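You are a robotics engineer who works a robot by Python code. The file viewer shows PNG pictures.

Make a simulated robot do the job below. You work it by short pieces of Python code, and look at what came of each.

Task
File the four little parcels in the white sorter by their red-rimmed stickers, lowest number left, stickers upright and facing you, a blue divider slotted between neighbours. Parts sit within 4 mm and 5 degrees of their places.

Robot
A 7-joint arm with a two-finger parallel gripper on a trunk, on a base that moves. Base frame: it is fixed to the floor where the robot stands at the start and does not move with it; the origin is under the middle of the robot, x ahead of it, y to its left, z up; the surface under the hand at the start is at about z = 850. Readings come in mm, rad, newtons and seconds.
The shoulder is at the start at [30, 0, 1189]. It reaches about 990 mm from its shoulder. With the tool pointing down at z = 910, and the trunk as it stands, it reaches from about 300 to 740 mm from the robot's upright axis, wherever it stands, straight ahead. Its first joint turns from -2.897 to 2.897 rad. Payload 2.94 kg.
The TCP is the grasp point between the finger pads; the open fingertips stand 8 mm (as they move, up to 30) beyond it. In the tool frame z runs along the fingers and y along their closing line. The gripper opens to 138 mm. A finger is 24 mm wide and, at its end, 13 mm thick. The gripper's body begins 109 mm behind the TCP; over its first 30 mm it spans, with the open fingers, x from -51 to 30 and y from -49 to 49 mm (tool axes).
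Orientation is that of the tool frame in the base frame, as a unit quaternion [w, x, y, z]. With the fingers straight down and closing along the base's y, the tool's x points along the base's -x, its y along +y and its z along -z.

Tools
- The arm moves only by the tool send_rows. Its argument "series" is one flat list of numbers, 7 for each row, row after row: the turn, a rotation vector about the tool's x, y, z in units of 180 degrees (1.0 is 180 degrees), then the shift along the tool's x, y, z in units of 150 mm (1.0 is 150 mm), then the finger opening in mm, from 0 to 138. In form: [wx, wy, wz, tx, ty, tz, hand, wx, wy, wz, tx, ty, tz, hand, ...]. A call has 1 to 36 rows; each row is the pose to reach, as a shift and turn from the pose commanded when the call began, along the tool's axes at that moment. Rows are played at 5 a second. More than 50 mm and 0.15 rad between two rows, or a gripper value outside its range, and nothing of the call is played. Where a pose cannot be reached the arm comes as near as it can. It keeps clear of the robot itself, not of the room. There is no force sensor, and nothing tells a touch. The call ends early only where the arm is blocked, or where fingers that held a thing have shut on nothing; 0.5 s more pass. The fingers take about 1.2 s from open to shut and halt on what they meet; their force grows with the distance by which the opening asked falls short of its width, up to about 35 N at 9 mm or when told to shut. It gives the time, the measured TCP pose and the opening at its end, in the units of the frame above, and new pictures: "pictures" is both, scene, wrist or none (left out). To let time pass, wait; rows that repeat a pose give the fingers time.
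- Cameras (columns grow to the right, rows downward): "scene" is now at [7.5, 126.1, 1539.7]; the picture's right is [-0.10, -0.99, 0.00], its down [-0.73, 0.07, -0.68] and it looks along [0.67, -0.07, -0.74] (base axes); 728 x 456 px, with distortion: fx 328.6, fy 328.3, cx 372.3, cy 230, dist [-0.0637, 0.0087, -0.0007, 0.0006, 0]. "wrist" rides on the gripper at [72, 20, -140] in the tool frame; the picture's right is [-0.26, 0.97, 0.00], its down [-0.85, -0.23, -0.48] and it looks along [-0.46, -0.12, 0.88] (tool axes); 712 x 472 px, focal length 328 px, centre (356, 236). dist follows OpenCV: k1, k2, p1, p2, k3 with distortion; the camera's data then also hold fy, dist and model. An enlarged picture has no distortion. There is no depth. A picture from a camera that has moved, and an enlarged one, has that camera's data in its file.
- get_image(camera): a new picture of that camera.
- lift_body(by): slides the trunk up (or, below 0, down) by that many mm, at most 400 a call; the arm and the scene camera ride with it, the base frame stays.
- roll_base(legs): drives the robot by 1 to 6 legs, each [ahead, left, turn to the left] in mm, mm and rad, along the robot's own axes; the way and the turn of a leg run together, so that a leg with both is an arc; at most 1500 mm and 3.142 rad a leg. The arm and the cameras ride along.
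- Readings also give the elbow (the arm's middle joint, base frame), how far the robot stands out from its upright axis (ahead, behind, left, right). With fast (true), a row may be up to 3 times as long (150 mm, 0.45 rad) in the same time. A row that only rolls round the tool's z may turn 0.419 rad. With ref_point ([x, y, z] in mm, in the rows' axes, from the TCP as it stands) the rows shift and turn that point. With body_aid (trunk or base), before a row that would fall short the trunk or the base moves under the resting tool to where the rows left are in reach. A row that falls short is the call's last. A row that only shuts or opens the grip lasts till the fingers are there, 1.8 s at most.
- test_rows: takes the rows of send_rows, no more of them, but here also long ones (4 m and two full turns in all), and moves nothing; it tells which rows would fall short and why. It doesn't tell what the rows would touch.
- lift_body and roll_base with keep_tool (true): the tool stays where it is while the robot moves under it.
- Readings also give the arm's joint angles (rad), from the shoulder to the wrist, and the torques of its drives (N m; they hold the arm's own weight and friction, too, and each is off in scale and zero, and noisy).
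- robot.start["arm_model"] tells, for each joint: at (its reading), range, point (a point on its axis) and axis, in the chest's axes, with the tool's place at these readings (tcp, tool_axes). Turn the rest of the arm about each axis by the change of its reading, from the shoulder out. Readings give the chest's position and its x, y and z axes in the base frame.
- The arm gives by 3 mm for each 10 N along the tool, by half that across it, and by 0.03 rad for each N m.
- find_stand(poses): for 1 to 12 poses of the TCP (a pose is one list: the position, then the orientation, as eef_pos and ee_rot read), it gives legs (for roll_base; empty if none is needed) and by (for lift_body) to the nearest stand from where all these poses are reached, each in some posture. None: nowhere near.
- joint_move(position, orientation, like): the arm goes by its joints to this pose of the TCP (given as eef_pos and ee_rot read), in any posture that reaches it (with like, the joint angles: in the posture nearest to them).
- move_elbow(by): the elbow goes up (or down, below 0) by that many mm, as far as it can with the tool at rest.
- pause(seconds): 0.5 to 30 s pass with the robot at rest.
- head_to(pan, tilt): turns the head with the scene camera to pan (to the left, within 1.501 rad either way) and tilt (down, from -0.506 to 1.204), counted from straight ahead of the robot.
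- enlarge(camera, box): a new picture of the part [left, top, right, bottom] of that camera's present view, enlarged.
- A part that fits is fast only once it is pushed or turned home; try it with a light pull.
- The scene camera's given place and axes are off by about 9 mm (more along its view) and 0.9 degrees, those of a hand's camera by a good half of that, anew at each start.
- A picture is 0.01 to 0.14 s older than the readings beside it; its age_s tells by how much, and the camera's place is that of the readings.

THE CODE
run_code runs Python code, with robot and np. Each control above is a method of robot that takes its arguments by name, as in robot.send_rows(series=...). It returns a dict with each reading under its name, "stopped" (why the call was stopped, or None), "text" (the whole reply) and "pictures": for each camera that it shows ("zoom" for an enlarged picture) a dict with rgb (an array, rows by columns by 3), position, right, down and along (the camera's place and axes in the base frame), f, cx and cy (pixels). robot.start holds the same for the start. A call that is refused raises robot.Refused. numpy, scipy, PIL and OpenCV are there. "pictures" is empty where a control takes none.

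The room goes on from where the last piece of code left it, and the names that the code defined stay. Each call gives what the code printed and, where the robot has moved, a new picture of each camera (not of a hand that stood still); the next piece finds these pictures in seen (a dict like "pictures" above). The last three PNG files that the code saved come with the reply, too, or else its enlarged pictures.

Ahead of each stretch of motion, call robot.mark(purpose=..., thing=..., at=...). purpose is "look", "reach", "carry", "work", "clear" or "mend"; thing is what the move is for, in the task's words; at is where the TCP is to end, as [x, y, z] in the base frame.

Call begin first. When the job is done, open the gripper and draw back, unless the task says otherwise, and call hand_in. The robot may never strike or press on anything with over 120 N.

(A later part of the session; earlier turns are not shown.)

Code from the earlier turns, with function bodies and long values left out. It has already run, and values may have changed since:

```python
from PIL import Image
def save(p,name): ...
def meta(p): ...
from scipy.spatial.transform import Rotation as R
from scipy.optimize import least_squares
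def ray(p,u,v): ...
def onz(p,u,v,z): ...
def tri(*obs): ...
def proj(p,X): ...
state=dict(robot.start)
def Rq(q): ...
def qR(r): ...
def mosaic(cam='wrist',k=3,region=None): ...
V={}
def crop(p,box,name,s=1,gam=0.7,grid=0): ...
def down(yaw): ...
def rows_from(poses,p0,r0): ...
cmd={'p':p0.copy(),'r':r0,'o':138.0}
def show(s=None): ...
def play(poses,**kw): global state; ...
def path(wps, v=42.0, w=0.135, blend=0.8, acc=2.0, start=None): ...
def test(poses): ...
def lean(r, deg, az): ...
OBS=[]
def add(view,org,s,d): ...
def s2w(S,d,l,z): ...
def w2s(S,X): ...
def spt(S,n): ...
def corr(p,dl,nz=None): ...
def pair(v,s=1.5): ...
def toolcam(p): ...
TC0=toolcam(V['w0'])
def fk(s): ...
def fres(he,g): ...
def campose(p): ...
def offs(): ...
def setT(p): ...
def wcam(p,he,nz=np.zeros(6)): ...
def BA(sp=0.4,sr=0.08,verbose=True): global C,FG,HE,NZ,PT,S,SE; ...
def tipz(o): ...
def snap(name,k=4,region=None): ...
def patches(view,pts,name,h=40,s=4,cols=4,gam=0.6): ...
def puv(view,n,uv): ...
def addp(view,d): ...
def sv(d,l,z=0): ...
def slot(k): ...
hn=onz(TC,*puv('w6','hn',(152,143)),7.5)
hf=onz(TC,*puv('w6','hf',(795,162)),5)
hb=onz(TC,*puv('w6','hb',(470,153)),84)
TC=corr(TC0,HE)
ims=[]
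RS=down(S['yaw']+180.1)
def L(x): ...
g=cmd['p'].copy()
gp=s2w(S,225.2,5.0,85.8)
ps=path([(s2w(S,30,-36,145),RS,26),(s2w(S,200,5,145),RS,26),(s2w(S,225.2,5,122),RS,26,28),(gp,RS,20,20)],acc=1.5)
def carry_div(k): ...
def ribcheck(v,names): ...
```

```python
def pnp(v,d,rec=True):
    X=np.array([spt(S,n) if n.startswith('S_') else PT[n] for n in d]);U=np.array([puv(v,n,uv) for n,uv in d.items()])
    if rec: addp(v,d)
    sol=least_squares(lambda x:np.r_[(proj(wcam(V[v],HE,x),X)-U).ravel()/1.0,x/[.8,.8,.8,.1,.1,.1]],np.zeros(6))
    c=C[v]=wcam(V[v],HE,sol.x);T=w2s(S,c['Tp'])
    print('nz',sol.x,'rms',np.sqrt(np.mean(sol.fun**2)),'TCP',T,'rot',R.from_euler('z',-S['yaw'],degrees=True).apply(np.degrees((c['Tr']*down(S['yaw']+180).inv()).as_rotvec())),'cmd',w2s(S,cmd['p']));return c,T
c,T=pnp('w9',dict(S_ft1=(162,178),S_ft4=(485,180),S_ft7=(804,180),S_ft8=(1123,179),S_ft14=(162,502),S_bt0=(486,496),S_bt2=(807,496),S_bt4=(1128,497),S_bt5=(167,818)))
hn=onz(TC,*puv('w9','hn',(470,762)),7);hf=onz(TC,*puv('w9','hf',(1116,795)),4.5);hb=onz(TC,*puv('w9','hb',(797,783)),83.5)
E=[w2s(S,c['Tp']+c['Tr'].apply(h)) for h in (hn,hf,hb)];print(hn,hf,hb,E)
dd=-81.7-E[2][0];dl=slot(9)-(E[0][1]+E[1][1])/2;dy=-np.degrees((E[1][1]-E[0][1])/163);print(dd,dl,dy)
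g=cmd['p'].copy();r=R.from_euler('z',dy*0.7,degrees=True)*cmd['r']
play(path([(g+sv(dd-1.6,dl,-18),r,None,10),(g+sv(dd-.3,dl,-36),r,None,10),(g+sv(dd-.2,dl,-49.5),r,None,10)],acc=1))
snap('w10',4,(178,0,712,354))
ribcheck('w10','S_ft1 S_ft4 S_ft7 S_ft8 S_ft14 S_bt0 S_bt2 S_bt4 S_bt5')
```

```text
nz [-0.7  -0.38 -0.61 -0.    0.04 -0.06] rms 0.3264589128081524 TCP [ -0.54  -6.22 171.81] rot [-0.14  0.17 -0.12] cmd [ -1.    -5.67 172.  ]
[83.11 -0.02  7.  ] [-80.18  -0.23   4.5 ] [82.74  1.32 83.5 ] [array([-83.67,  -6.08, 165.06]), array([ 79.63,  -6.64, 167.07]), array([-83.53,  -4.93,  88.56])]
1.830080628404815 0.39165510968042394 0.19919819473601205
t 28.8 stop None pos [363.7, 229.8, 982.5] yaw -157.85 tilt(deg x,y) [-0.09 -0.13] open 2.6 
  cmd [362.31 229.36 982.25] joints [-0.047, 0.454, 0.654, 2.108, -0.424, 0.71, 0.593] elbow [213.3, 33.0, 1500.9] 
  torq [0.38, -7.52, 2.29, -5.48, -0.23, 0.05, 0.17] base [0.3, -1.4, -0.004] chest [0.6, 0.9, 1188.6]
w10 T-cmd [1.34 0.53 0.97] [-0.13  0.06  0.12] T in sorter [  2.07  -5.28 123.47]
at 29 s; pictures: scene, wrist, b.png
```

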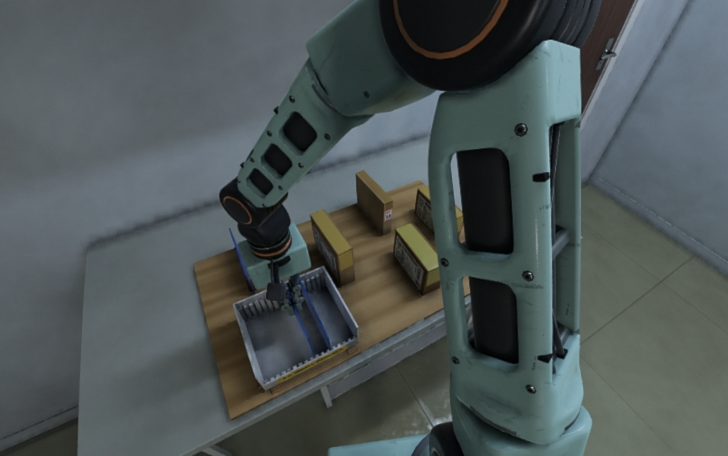

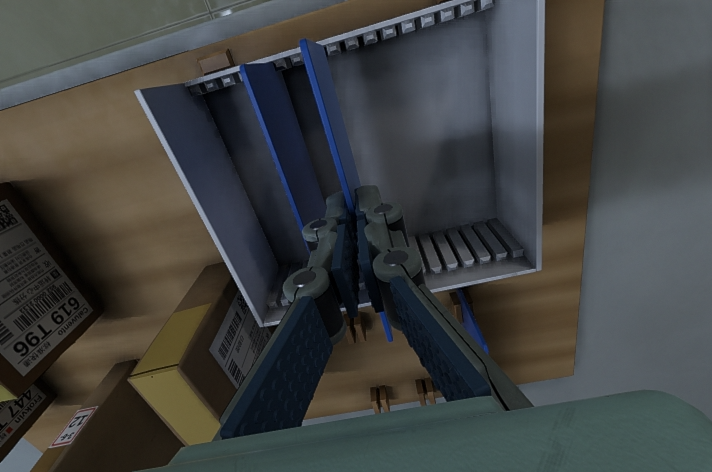

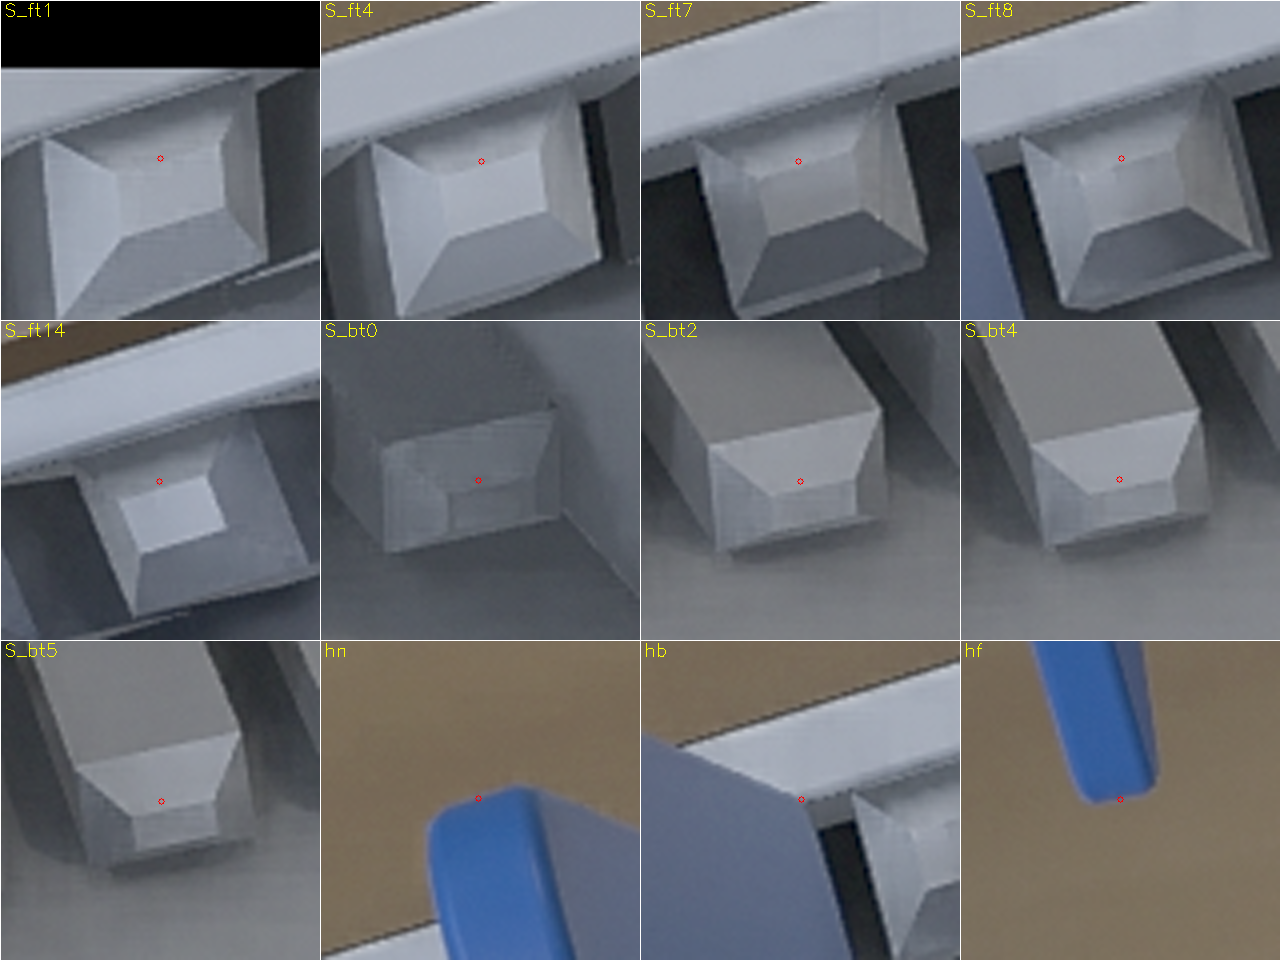

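```python
c,T=pnp('w10',dict(S_ft1=(171,190),S_ft4=(493,194),S_ft7=(811,194),S_ft8=(1133,192),S_ft14=(172,515),S_bt0=(490,508),S_bt2=(813,506),S_bt4=(1131,503),S_bt5=(175,826)))
E=[w2s(S,c['Tp']+c['Tr'].apply(h)) for h in (hn,hf,hb)];print(E)
dd=-81.5-E[2][0];dl=slot(9)-(E[0][1]+E[1][1])/2;dz=89.3-T[2];print(dd,dl,dz)
g=cmd['p'].copy()
play(path([(g+sv(dd,dl,-4),None,None,6),(g+sv(dd,dl,dz),None,None,9)],acc=1))
snap('w11',4,(178,0,712,354));crop(V['w11'],(712,0,2848,1416),'a.png',0.5)
ribcheck('w11','S_ft2 S_ft4 S_ft7 S_ft8 S_ft10 S_bt0 S_bt2 S_bt4 S_bt5')
```

```text
nz [-1.01 -0.64 -0.5  -0.02  0.02 -0.04] rms 0.39726719510915576 TCP [  0.9   -5.5  122.97] rot [-0.1   0.13  0.32] cmd [  0.63  -5.28 122.5 ]
[array([-82.23,  -5.99, 116.15]), array([ 81.07,  -5.3 , 118.29]), array([-82.04,  -4.79,  39.65])]
0.5375805480320963 -0.31994081561429955 -33.66687740312689
t 30.1 stop None pos [362.0, 229.0, 949.5] yaw -157.74 tilt(deg x,y) [-0.09 -0.13] open 2.6 
  cmd [362.93 229.27 948.58] joints [-0.101, 0.522, 0.59, 2.122, -0.49, 0.635, 0.648] elbow [228.9, 39.1, 1489.1] 
  torq [0.87, -7.74, 1.91, -4.7, -0.29, -0.1, 0.21] base [0.3, -1.4, -0.004] chest [0.3, 0.7, 1188.7]
w11 T-cmd [-0.34  0.2   1.67] [-0.13  0.05  0.13] T in sorter [ 0.93 -5.29 90.51]
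at 30 s; pictures: scene, wrist, a.png, b.png
```

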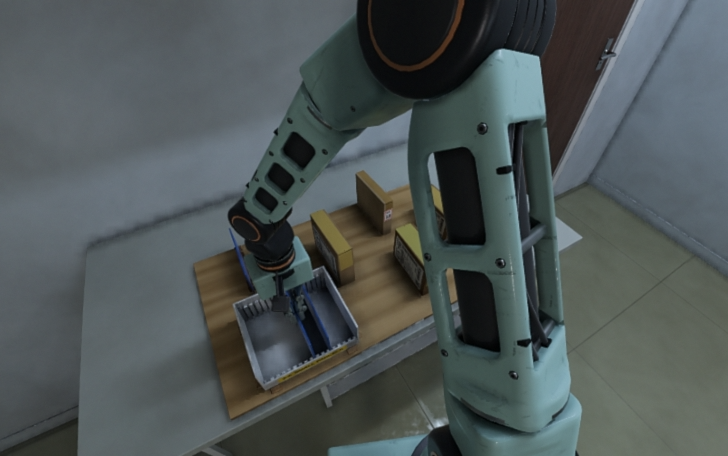

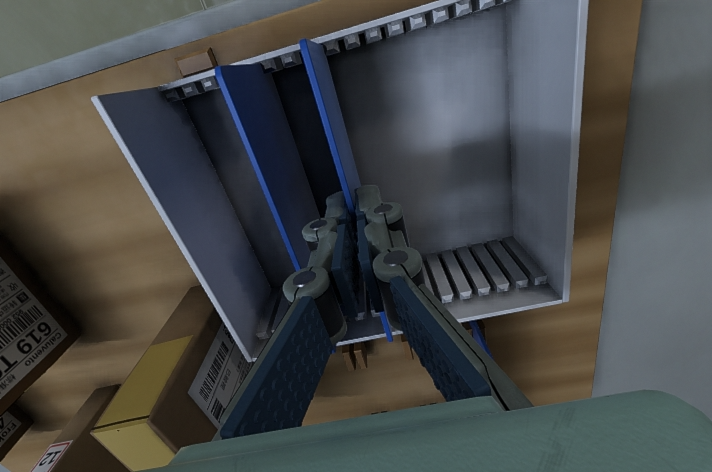

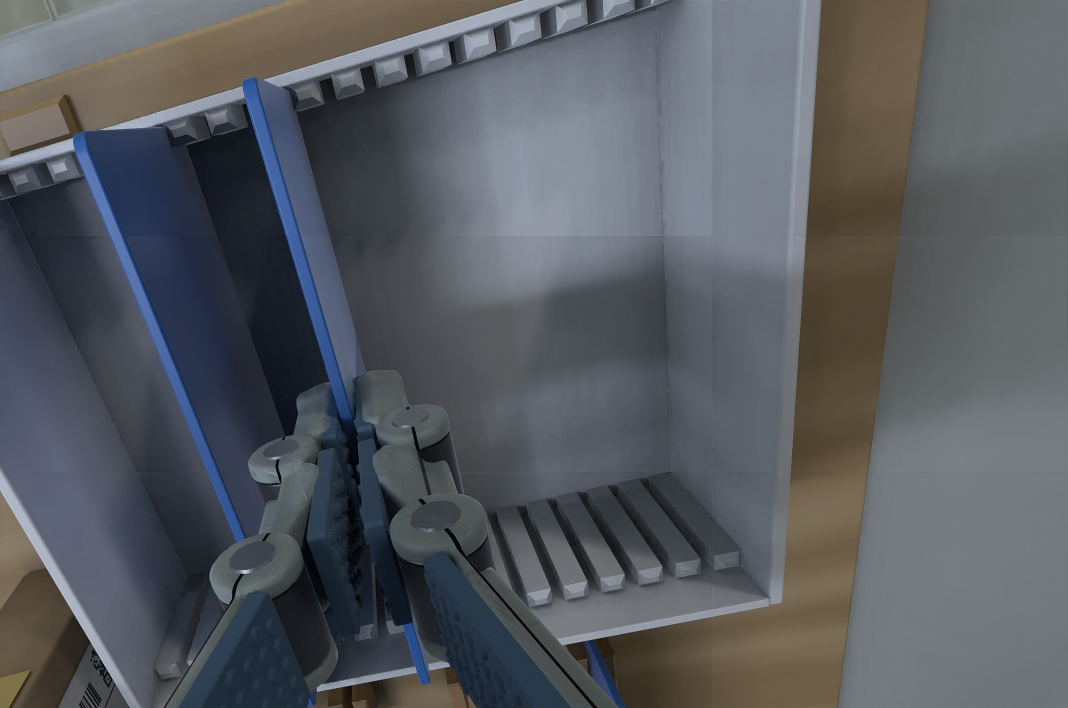

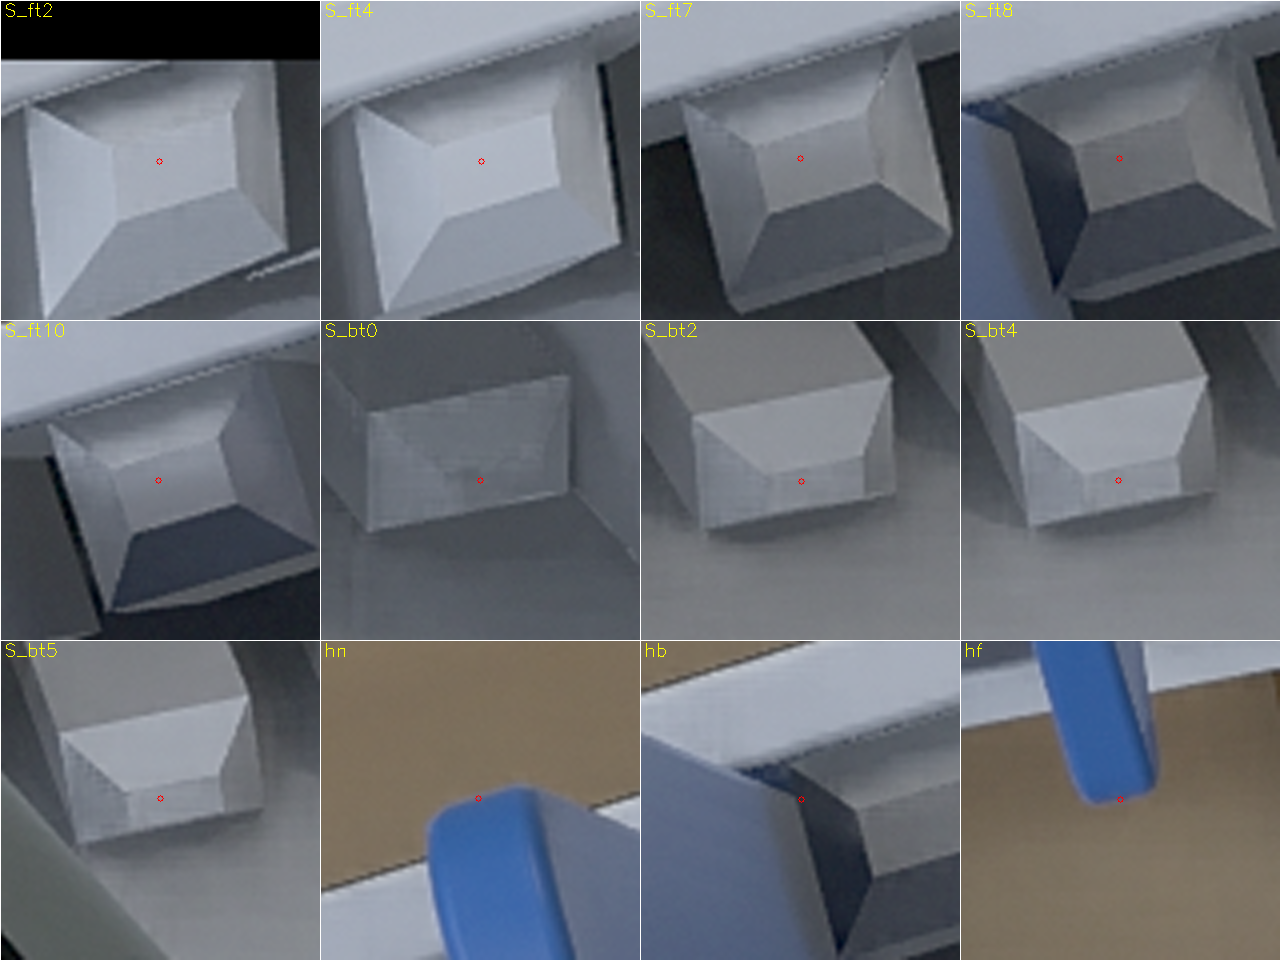

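```python
c,T=pnp('w11',dict(S_ft2=(174,167),S_ft4=(496,166),S_ft7=(817,165),S_ft8=(1136,164),S_ft10=(175,487),S_bt2=(816,484),S_bt4=(1131,484),S_bt5=(175,803)))
g=cmd['p'].copy()
robot.mark(purpose='clear',thing='blue divider in slot 9',at=L(g+[0,0,40]))
play([(g+[0,0,1],cmd['r'],18)]+path([(g+sv(3,0,40),None,18,22)],acc=1,start=(g+[0,0,1],cmd['r'],18)))
gp=s2w(S,224.3,60.0,85.8)
robot.mark(purpose='reach',thing='blue divider (left one)',at=L(gp))
ps=path([(s2w(S,30,2,145),RS,26),(s2w(S,200,58,145),RS,26),(s2w(S,224.3,60,122),RS,26,28),(gp,RS,20,20)],acc=1.5)
play(ps+[(gp,RS,0)])
if 1.5<state['opening']<4 and not state['stopped']:
    carry_div(4)
    snap('w12',4,(0,0,534,354));crop(V['w12'],(0,0,2136,1416),'a.png',0.5)
    ribcheck('w12','S_ft0 S_ft1 S_ft2 S_ft3 S_ft7 S_ft15 S_bt0 S_bt1 S_bt16')
```

```text
nz [-0.09 -0.57 -0.04 -0.01  0.02 -0.02] rms 0.23049242225480593 TCP [ 0.63 -5.78 90.47] rot [-0.1   0.11  0.35] cmd [ 1.17 -5.6  88.83]
t 31.3 stop None pos [366.0, 230.4, 988.6] yaw -157.74 tilt(deg x,y) [ 0.02 -0.11] open 17.9 
  cmd [365.72 230.38 988.58] joints [-0.047, 0.445, 0.651, 2.096, -0.407, 0.726, 0.574] elbow [209.9, 27.0, 1502.0] 
  torq [0.02, -7.4, 1.77, -5.62, -0.2, 0.18, 0.17] base [0.3, -1.4, -0.004] chest [0.4, 0.9, 1188.6]
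t 34.3 stop None pos [546.2, 372.7, 944.9] yaw -158.10 tilt(deg x,y) [-0.13  0.09] open 2.9 
  cmd [545.67 373.13 945.55] joints [-0.353, 1.035, 0.538, 1.122, -0.511, 1.108, 0.511] elbow [329.4, 129.2, 1347.5] 
  torq [0.58, -14.56, 3.69, -6.65, -0.21, 0.1, 0.17] base [0.3, -1.4, -0.004] chest [0.3, -0.8, 1188.7]
t 37.1 stop None pos [338.2, 284.2, 1031.1] yaw -158.10 tilt(deg x,y) [-0.13  0.09] open 2.9 
  cmd [ 338.76  283.79 1031.75] joints [-0.136, 0.391, 0.714, 2.023, -0.339, 0.843, 0.66] elbow [189.4, 41.4, 1514.5] 
  torq [0.33, -7.21, 1.96, -6.51, -0.23, 0.17, 0.17] base [0.3, -1.4, -0.004] chest [0.3, -0.8, 1189.1]
w12 T-cmd [ 0.6  -0.12  0.45] [ 0.13  0.03 -0.04] T in sorter [ -0.49  53.67 172.45]
at 37 s; pictures: scene, wrist, a.png, b.png
```

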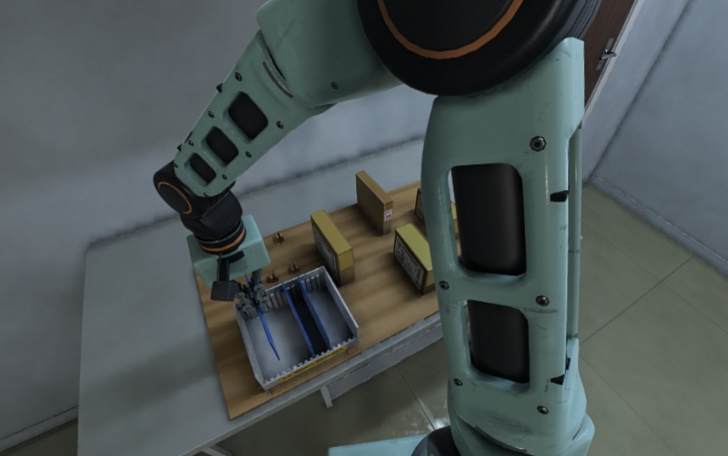

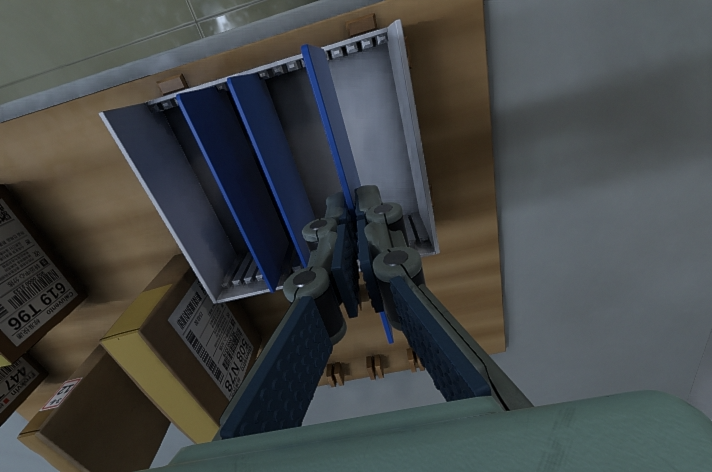

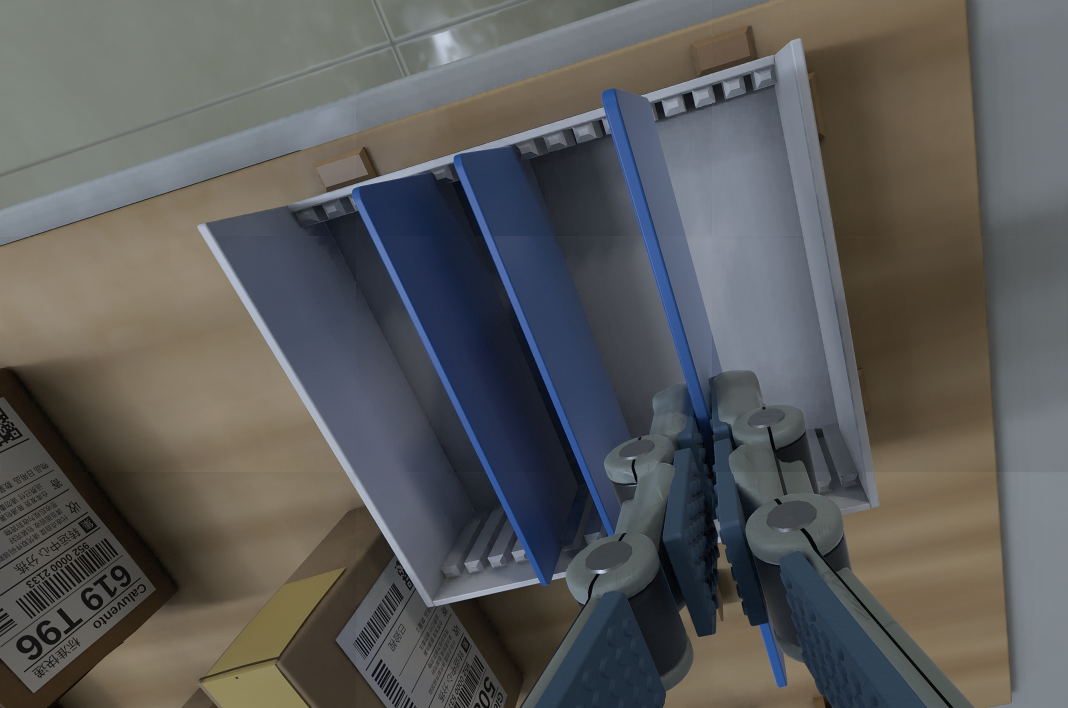

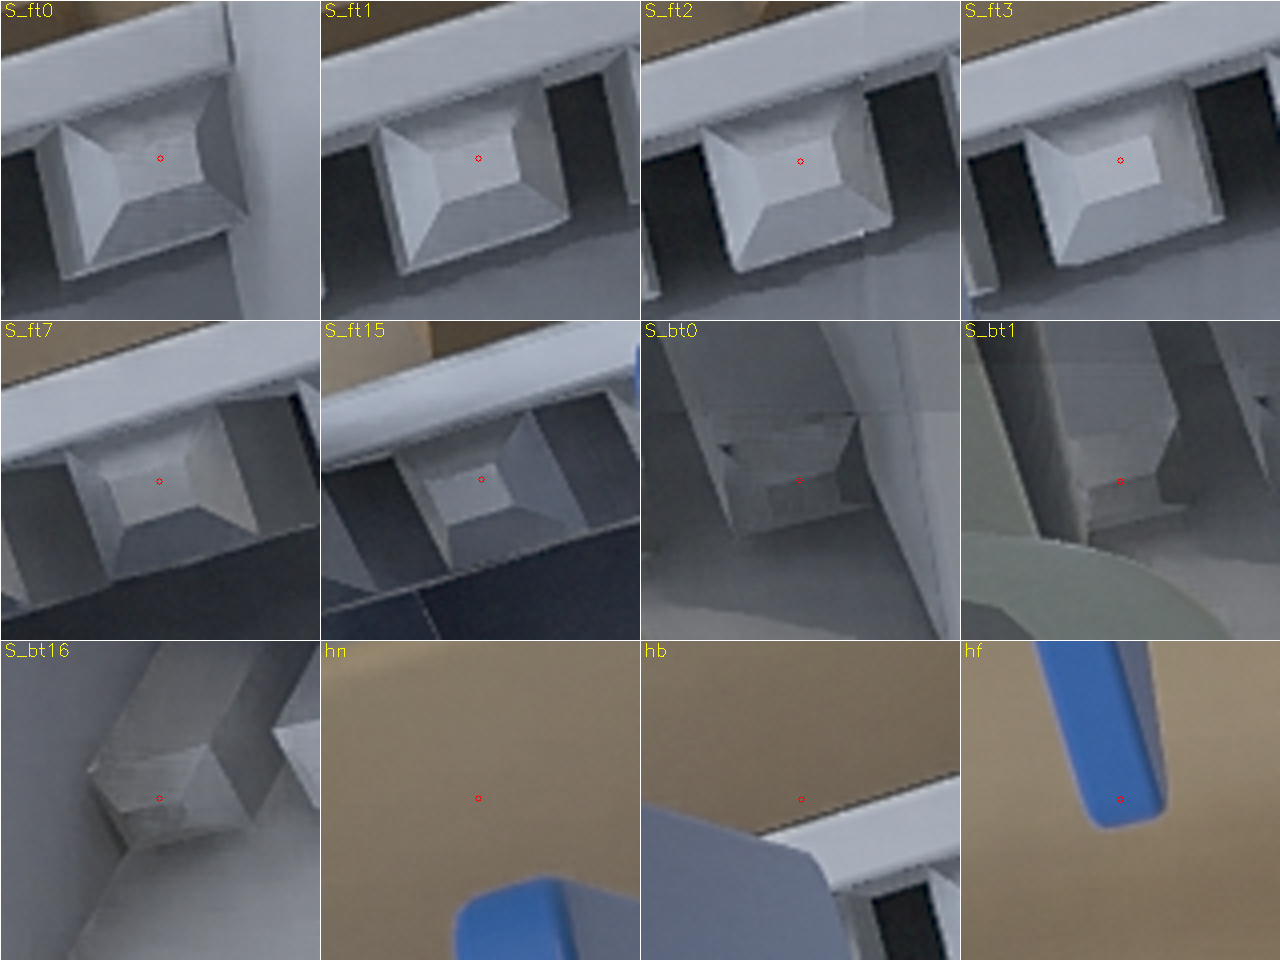

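```python
c,T=pnp('w12',dict(S_ft0=(158,165),S_ft1=(477,166),S_ft2=(797,167),S_ft3=(1117,168),S_ft7=(153,492),S_ft15=(470,494),S_bt0=(804,494),S_bt1=(1123,495),S_bt16=(156,821)))
hn=onz(TC,*puv('w12','hn',(508,888)),7);hf=onz(TC,*puv('w12','hf',(1128,825)),4.5);hb=onz(TC,*puv('w12','hb',(814,853)),83.5)
E=[w2s(S,c['Tp']+c['Tr'].apply(h)) for h in (hn,hf,hb)];print(hn,hf,hb,E)
dd=-81.6-E[2][0];dl=slot(4)-(E[0][1]+E[1][1])/2;dy=-np.degrees((E[1][1]-E[0][1])/163);print(dd,dl,dy)
g=cmd['p'].copy();r=R.from_euler('z',dy*0.4,degrees=True)*cmd['r']
play(path([(g+sv(dd-1.8,dl,-6),r,None,7),(g+sv(dd-1.8,dl,-18),r,None,10),(g+sv(dd-.2,dl,-36),r,None,10),(g+sv(dd-.1,dl,-49.5),r,None,10)],acc=1))
snap('w13',4,(0,0,534,354))
ribcheck('w13','S_ft0 S_ft1 S_ft2 S_ft3 S_ft7 S_ft8 S_bt0 S_bt15 S_bt16')
```

```text
nz [-0.26 -0.11 -1.13  0.04  0.03 -0.07] rms 0.4049234312977983 TCP [ -0.77  53.67 171.32] rot [ 0.18  0.   -0.01] cmd [ -1.  54. 172.]
[81.16  0.06  7.  ] [-81.6   -0.22   4.5 ] [80.98  1.26 83.5 ] [array([-81.94,  53.76, 164.32]), array([ 80.83,  53.44, 166.82]), array([-81.75,  55.2 ,  87.83])]
0.1483214097715262 0.09994556945321875 0.11203944764670808
t 38.9 stop None pos [339.4, 283.6, 981.3] yaw -158.10 tilt(deg x,y) [0. 0.] open 2.9 
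  cmd [338.77 283.9  982.25] joints [-0.204, 0.487, 0.639, 2.059, -0.429, 0.728, 0.733] elbow [217.2, 58.4, 1496.0] 
  torq [0.35, -8.16, 2.3, -5.29, -0.25, 0.05, 0.2] base [0.3, -1.4, -0.004] chest [0.3, -0.8, 1189.1]
w13 T-cmd [ 0.63 -0.65 -0.46] [ 0.07  0.07 -0.1 ] T in sorter [ -0.61  53.27 122.04]
at 39 s; pictures: scene, wrist, b.png
```

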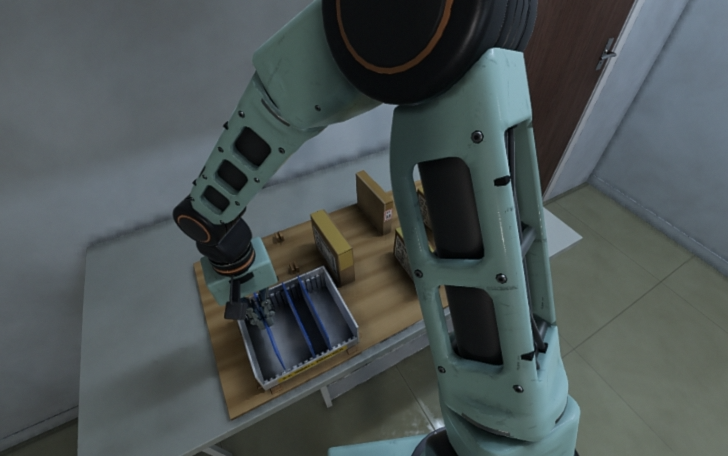

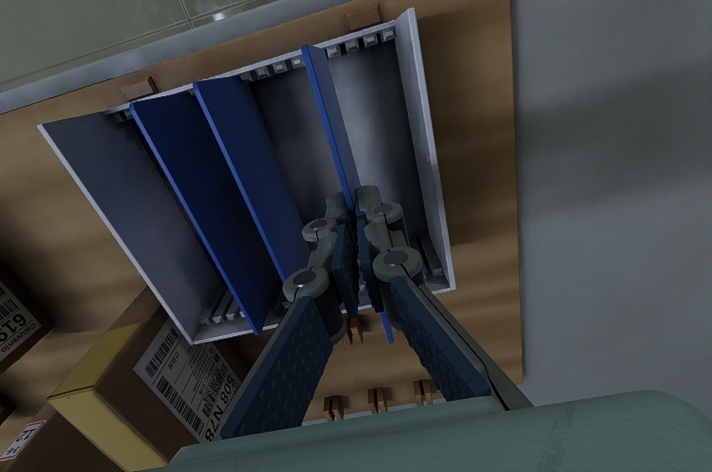

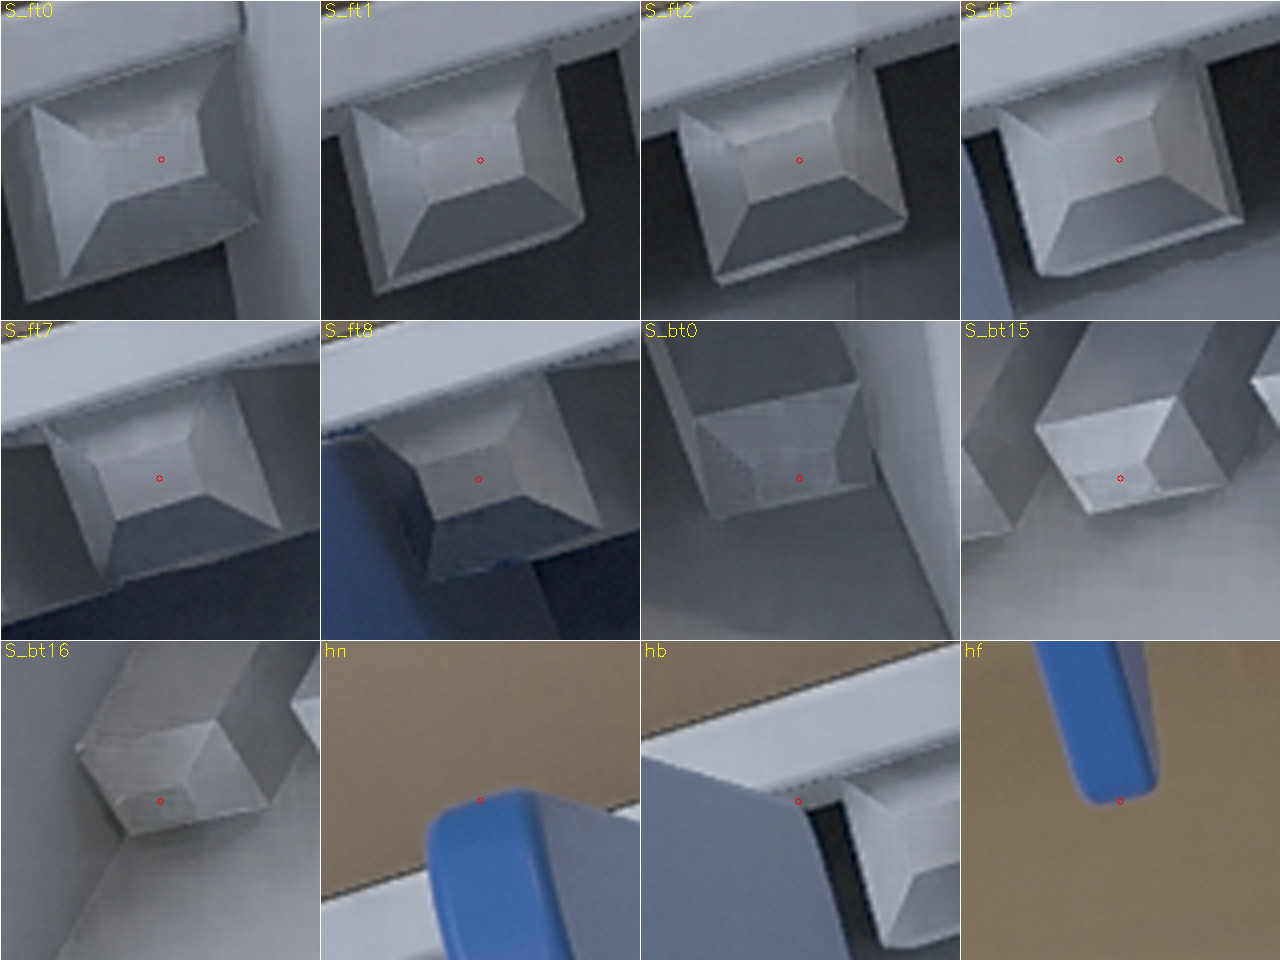

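```python
c,T=pnp('w13',dict(S_ft0=(150,158),S_ft1=(470,160),S_ft2=(790,160),S_ft3=(1110,160),S_ft7=(151,480),S_ft8=(471,481),S_bt0=(797,478),S_bt15=(1115,485),S_bt16=(156,807)))
E=[w2s(S,c['Tp']+c['Tr'].apply(h)) for h in (hn,hf,hb)];print(E)
dd=-81.5-E[2][0];dl=slot(4)-(E[0][1]+E[1][1])/2;dz=89.0-T[2];print(dd,dl,dz)
g=cmd['p'].copy()
play(path([(g+sv(dd,dl,-4),None,None,6),(g+sv(dd,dl,dz),None,None,9)],acc=1))
snap('w14',4,(0,0,534,400));crop(V['w14'],(0,0,2136,1600),'a.png',0.5)
BA()
```

```text
nz [ 0.03  0.22 -0.12  0.03  0.05 -0.06] rms 0.25458515597892833 TCP [ -0.5   53.46 121.92] rot [ 0.13  0.07 -0.02] cmd [ -0.95  54.1  122.5 ]
[array([-81.67,  53.56, 115.02]), array([ 81.1 ,  53.22, 117.32]), array([-81.57,  54.93,  38.52])]
0.0724104530296188 0.31280393777918647 -32.92166616334589
t 40.1 stop None pos [339.3, 283.6, 951.0] yaw -158.10 tilt(deg x,y) [-0.13  0.09] open 2.9 
  cmd [338.72 284.21 949.33] joints [-0.253, 0.55, 0.583, 2.07, -0.487, 0.656, 0.78] elbow [232.0, 73.6, 1483.0] 
  torq [0.1, -7.59, 1.83, -4.57, -0.25, 0.06, 0.17] base [0.3, -1.4, -0.004] chest [0.2, -0.9, 1189.2]
w14 T-cmd [ 1.16 -0.03  2.07] [ 0.12  0.08 -0.07] T in sorter [ 0.18 53.96 91.64]
rms 0.7485254479758174 HE [-4.22  0.3   0.48 -0.08  0.33 -0.11] +- [0.14 0.27 0.66 0.06 0.04 0.03] SE [ 8.07 -6.56  6.64  0.5   1.02  0.88] cam in tool [  72.13   17.6  -139.62] FG [12.08  0.02 31.82 13.11 12.49 35.59  8.23 19.8  25.81 29.77  0.19  0.07 -0.22 -0.04  1.64  1.54  1.5   1.43 -0.03 -0.2 ]
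{'w0': array([ 0.29, -0.1 ,  0.67,  0.04,  0.09, -0.04]), 'w1': array([-0.19,  0.36, -0.65, -0.06, -0.09,  0.2 ]), 'w10': array([-0.69, -0.48, -0.14, -0.03,  0.03, -0.01]), 'w11': array([ 0.11, -0.47,  0.24, -0.01,  0.  ,  0.01]), 'w12': array([-0.14, -0.01, -0.82,  0.03,  0.03, -0.04]), 'w13': array([ 0.1 ,  0.32,  0.03,  0.03,  0.01, -0.03]), 'w3': array([0.04, 0.14, 0.18, 0.  , 0.04, 0.05]), 'w4': array([ 0.02,  0.09,  0.23,  0.04, -0.02,  0.01]), 'w6': array([-0.18,  0.43,  0.31, -0.11, -0.05, -0.05]), 'w7': array([ 0.9 , -0.73,  0.16, -0.01, -0.03, -0.07]), 'w8': array([ 0.2 ,  0.58, -0.23,  0.04, -0.02, -0.01]), 'w9': array([-0.38, -0.21, -0.19, -0.02,  0.04, -0.03])}
{'x': (359.75, 0.26), 'y': (234.12, 0.16), 'yaw': (21.85, 0.04), 'z0': (860.07, 1.07), 'W': (202.08, 0.52), 'D': (165.01, 0.53), 't': (3.22, 0.23), 'H': (74.87, 0.84), 'fl': (3.5, 0.81), 'pitch': (11.93, 0.02), 'zb': (61.6, 0.88), 'zf': (27.53, 0.89), 'e': (3.08, 0.26), 'rd': (4.45, 0.33)}
[('w0', 'S_BRt', array([-3.92, -1.09]))]
Afl [598.26 193.77 986.96] [ 206.35 -126.24  126.89]
Afr [612.78 159.38 985.45] [ 207.02 -163.56  125.38]
Anl [465.66 133.29 986.39] [  60.76 -133.01  126.32]
Anr [480.55 101.27 985.92] [  62.67 -168.27  125.85]
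Anrb [480.49  99.56 860.32] [  61.97 -169.84    0.25]
DLf [621.06 403.85 941.55] [305.71  60.26  81.48]
DLn [471.19 344.65 941.01] [144.57  61.1   80.95]
DMf [641.88 353.2  941.38] [306.18   5.5   81.31]
DMn [492.24 292.62 941.65] [144.75   4.97  81.59]
DRf [662.36 302.16 941.14] [306.19 -49.5   81.07]
DRn [512.5  241.76 941.24] [144.61 -49.78  81.17]
Gfl [549.68  -8.37 959.69] [  86.01 -295.77   99.63]
Gfr [566.21 -54.28 959.53] [  84.26 -344.53   99.47]
Gnl [417.69 -57.36 959.47] [ -54.73 -292.1    99.41]
Gnlb [416.43 -56.19 859.31] [ -55.46 -290.55   -0.76]
Gnr [ 433.24 -101.51  959.83] [ -56.73 -338.87   99.77]
Tfl [754.76  69.4  981.28] [ 305.3  -299.92  121.22]
Tfr [765.38  45.4  982.01] [ 306.23 -326.15  121.95]
Tnl [619.59   8.56 980.65] [ 157.2  -306.08  120.59]
Tnlb [619.34   9.79 860.79] [ 157.42 -304.85    0.72]
Tnr [630.02 -15.39 979.94] [ 157.97 -332.19  119.87]
Tnrb [630.1  -14.73 860.66] [ 158.28 -331.61    0.6 ]
Yfl [696.94 -96.28 957.05] [ 189.96 -432.17   96.99]
Yflb [695.37 -96.74 860.07] [ 188.33 -432.02    0.01]
Yfr [ 713.54 -142.    954.85] [ 188.35 -480.79   94.78]
Ynl [ 564.78 -151.15  955.28] [  46.88 -433.91   95.22]
at 40 s; pictures: scene, wrist, a.png
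```

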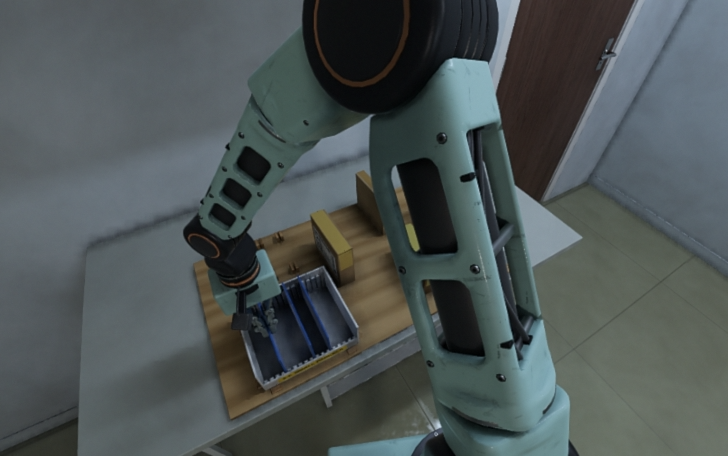

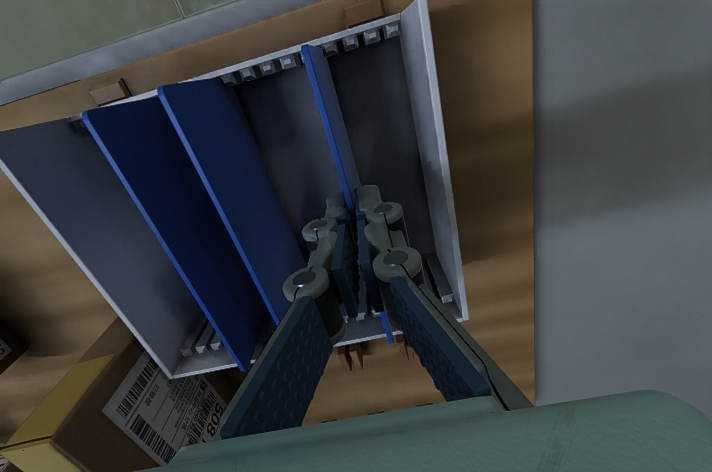

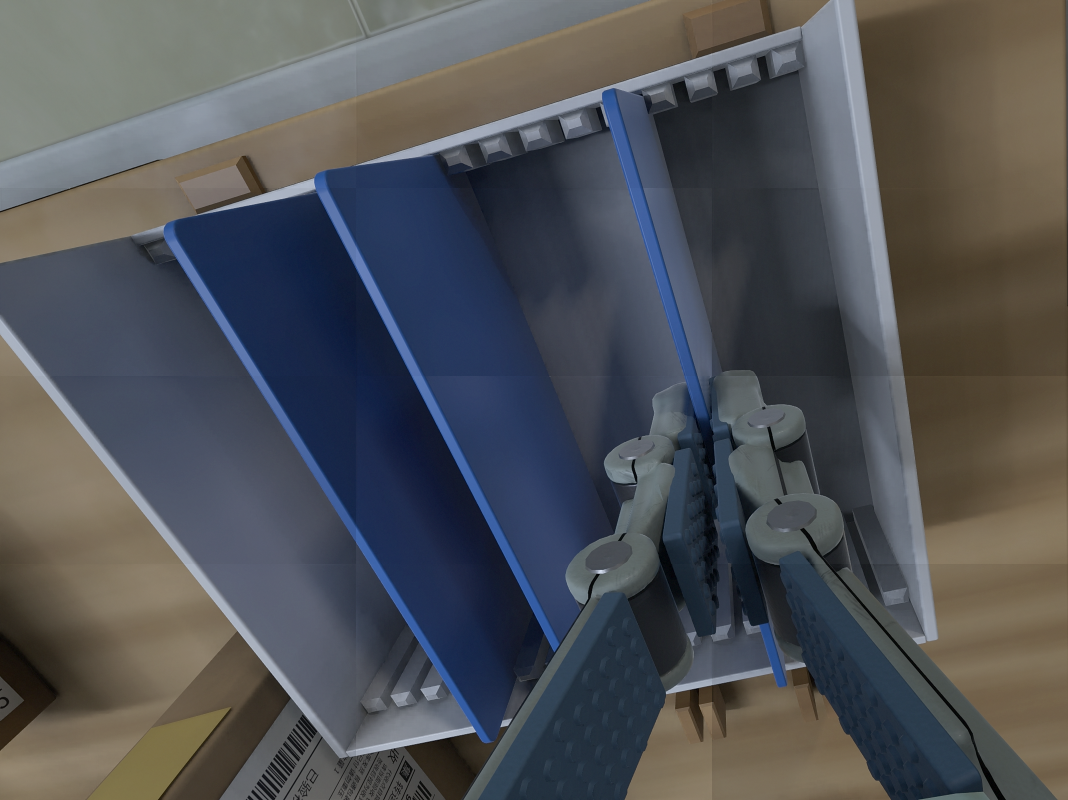

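```python
def box(n):
    q={k:w2s(S,PT[n+k]) for k in ('nl','nr','fl','fr') if n+k in PT}
    if 'nr' not in q: q['nr']=w2s(S,onz(C['s0'],*[o[2:] for o in OBS if o[1]==n+'nr'][0],S['z0']+q['nl'][2]))
    a=(q['nl']+q['nr'])/2;b=(q['fl']+q['fr'])/2
    return dict(c=(a+b)/2,yaw=np.degrees(np.arctan2(b[1]-a[1],b[0]-a[0])),len=np.linalg.norm(b-a),t=(np.linalg.norm(q['nl']-q['nr']),np.linalg.norm(q['fl']-q['fr'])))
B={n:box(n) for n in 'AGTY'}
for n in B: print(n,B[n])
g=cmd['p'].copy()
robot.mark(purpose='clear',thing='blue divider in slot 4',at=L(g+[0,0,42]))
play([(g+[0,0,1],cmd['r'],20)]+path([(g+sv(0,0,42),None,22,22)],acc=1,start=(g+[0,0,1],cmd['r'],20)))
b=B['G'];yG=S['yaw']+180+b['yaw'];r=down(yG);d,l=b['c'][:2];d-=0.6;l+=0.4
gp=s2w(S,d,l,114.0)
robot.mark(purpose='reach',thing='parcel 7',at=L(gp))
ps=path([(s2w(S,0,25,168),down(yG+1.5),40),(s2w(S,d-2,l+25,172),r,76),(s2w(S,d,l,148),r,76,28),(gp,r,70,18)],acc=1.5)
print(test(ps))
play(ps+[(gp,r,38)])
snap('w15',3);crop(V['w15'],(0,0,2136,1416),'a.png',0.6);
```

```text
A {'c': array([ 134.2 , -147.77,  126.11]), 'yaw': np.float64(2.267029420567071), 'len': np.float64(145.0859079078486), 't': (np.float64(35.313045959566566), np.float64(37.35810445806791))}
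G {'c': array([  14.7 , -317.82,   99.57]), 'yaw': np.float64(-1.8982862192330194), 'len': np.float64(140.94299331244022), 't': (np.float64(46.811430158815114), np.float64(48.79571578551502))}
T {'c': array([ 231.67, -316.09,  120.91]), 'yaw': np.float64(2.3562013893504785), 'len': np.float64(148.31431344617948), 't': (np.float64(26.128714313786144), np.float64(26.257151354643675))}
Y {'c': array([ 117.99, -456.85,   95.55]), 'yaw': np.float64(0.29885034524548104), 'len': np.float64(142.340841084287), 't': (np.float64(46.618348930824354), np.float64(48.69026742685859))}
t 41.4 stop None pos [339.1, 283.8, 992.8] yaw -158.10 tilt(deg x,y) [-0.13  0.09] open 21.3 
  cmd [338.72 284.21 991.33] joints [-0.18, 0.471, 0.67, 2.053, -0.421, 0.752, 0.726] elbow [208.9, 55.2, 1496.7] 
  torq [1.04, -8.15, 2.55, -5.26, -0.13, 0.16, 0.13] base [0.3, -1.4, -0.004] chest [0.3, -0.8, 1189.1]
every row is in reach
t 45.1 stop None pos [490.7, -55.6, 974.6] yaw -159.96 tilt(deg x,y) [0.19 0.27] open 53.2 
  cmd [491.   -55.23 974.07] joints [0.525, 0.565, 0.506, 1.906, -0.379, 0.763, -0.161] elbow [226.4, -93.4, 1474.2] 
  torq [1.4, -9.79, 2.36, -6.07, -0.24, -0.1, 0.14] base [0.3, -1.4, -0.004] chest [0.2, -0.8, 1188.2]
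w15 T-cmd [ 0.21 -0.26 -0.21] [ 0.24 -0.17  0.13] T in sorter [  14.2  -317.74  113.79]
at 45 s; pictures: scene, wrist, a.png
```

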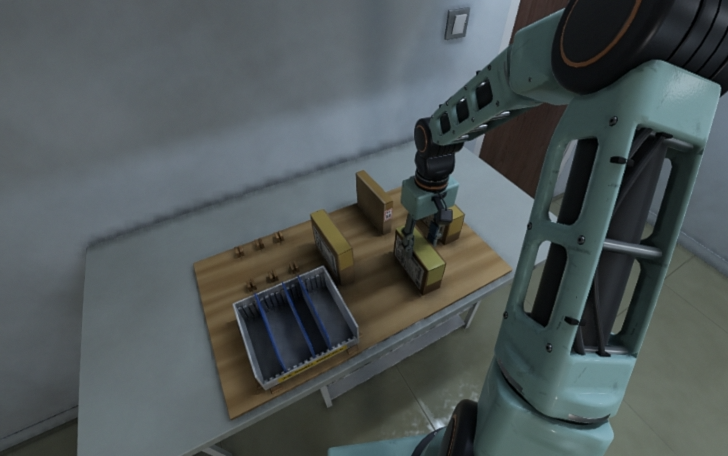

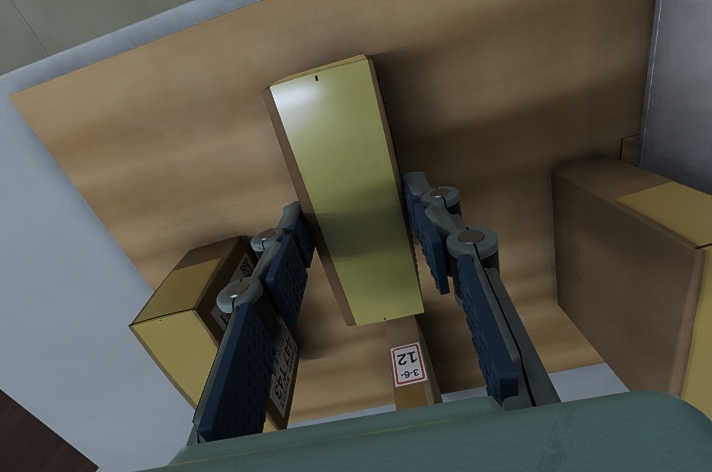

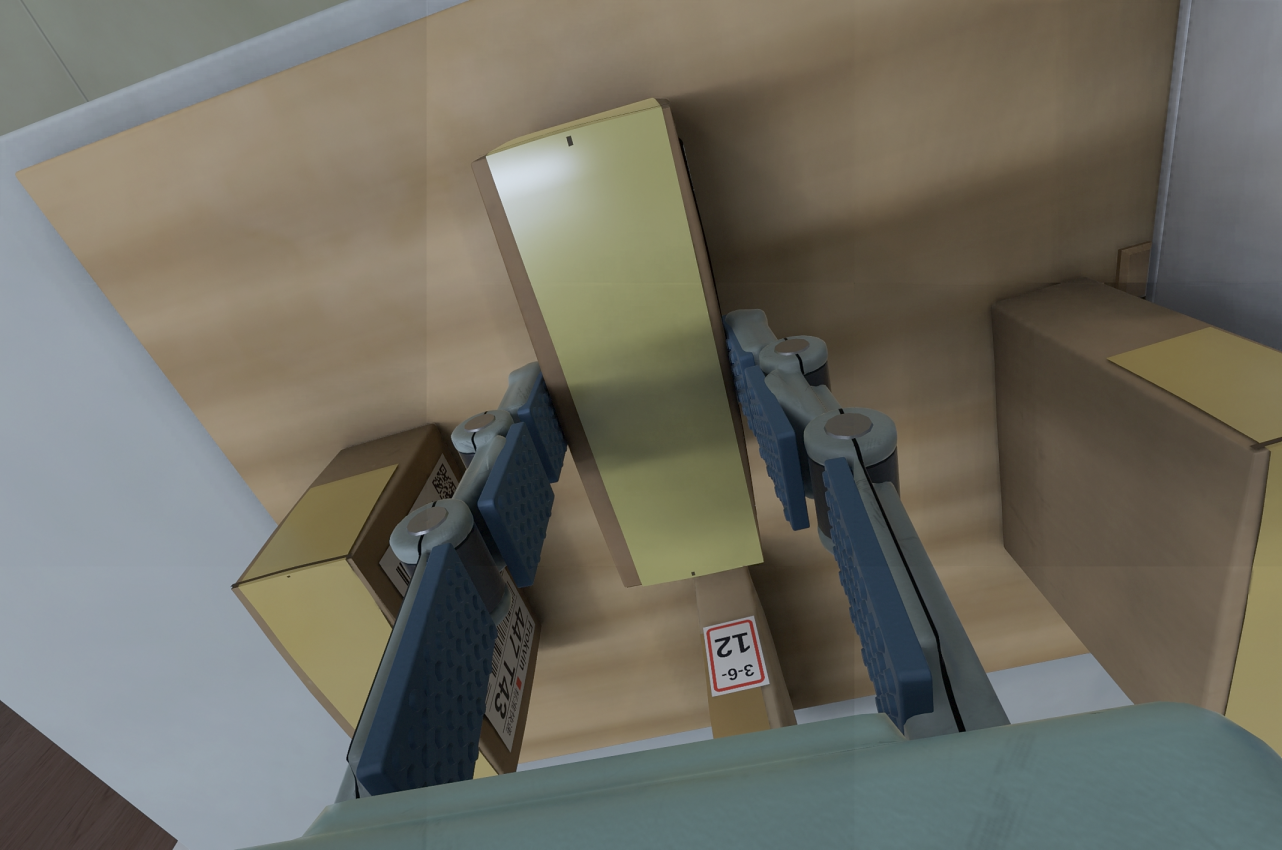

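```python
def tcam(v):
    q=dict(corr(TC0,HE));q.update(f=V[v]['f'],cx=V[v]['cx'],cy=V[v]['cy']);return q
TC=corr(TC0,HE)
for n,uv in dict(nl=(668,101),nr=(471,164),fl=(764,562),fr=(624,587),dn=(570,141),df=(693,574)).items():
    print(n,onz(tcam('w15'),(uv[0]+.5)/.6,(uv[1]+.5)/.6,113.8-(101 if n[0]=='d' else 99.6)))
BAY=dict(A=(S['W']/2+slot(4)+1.5)/2,G=(slot(4)+slot(9))/2,T=(slot(9)+slot(12))/2,Y=(-S['W']/2+slot(12)-1.5)/2);print(BAY)
yP=S['yaw']+360
g=cmd['p'].copy();d,l,z=w2s(S,g)
robot.mark(purpose='carry',thing='parcel 7 into the second bay from the left, turned sticker forward',at=L(s2w(S,0,BAY['G'],118)))
ps=path([(g+[0,0,25],None,None,16),(s2w(S,d-2,l+10,225),down(yG+30),None),(s2w(S,5,-230,265),down(yG+70),None),(s2w(S,0,-80,265),down(yG+130),None),(s2w(S,0,BAY['G'],238),down(yP),None),(s2w(S,-0.4,BAY['G']+0.3,211),down(yP),None,16)],w=0.14)
tx=test(ps);print(len(ps),tx)
if tx.startswith('every'):
    play(ps)
    snap('w16',4,(100,0,634,400));crop(V['w16'],(400,0,2536,1600),'a.png',0.6)
    V['s16']=mosaic('scene',6,(215,230,370,400));crop(V['s16'],(1290,1380,2220,2400),'b.png',1)
```

```text
nl [70.66 24.5  14.2 ]
nr [ 69.89 -24.09  14.2 ]
fl [-71.44  23.8   14.2 ]
fr [-70.   -25.23  14.2 ]
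dn [68.58  0.46 12.8 ]
df [-69.12  -0.52  12.8 ]
{'A': np.float64(78.10308175985483), 'G': np.float64(23.85111843731175), 'T': np.float64(-23.85111843731175), 'Y': np.float64(-72.14030215052689)}
28 every row is in reach
t 51.1 stop None pos [351.1, 256.7, 1071.0] yaw 21.90 tilt(deg x,y) [0.18 0.27] open 53.2 
  cmd [ 350.39  256.39 1071.07] joints [0.372, 0.564, 1.319, 2.014, -0.634, 1.059, -2.278] elbow [228.9, -42.0, 1484.8] 
  torq [0.01, -5.95, 4.92, -6.75, -0.31, 0.12, 0.22] base [0.3, -1.4, -0.004] chest [0.4, -0.7, 1189.1]
w16 T-cmd [1.25 0.   0.85] [ 0.34 -0.2  -0.02] T in sorter [  0.76  23.69 211.85]
at 51 s; pictures: scene, wrist, a.png, b.png
```

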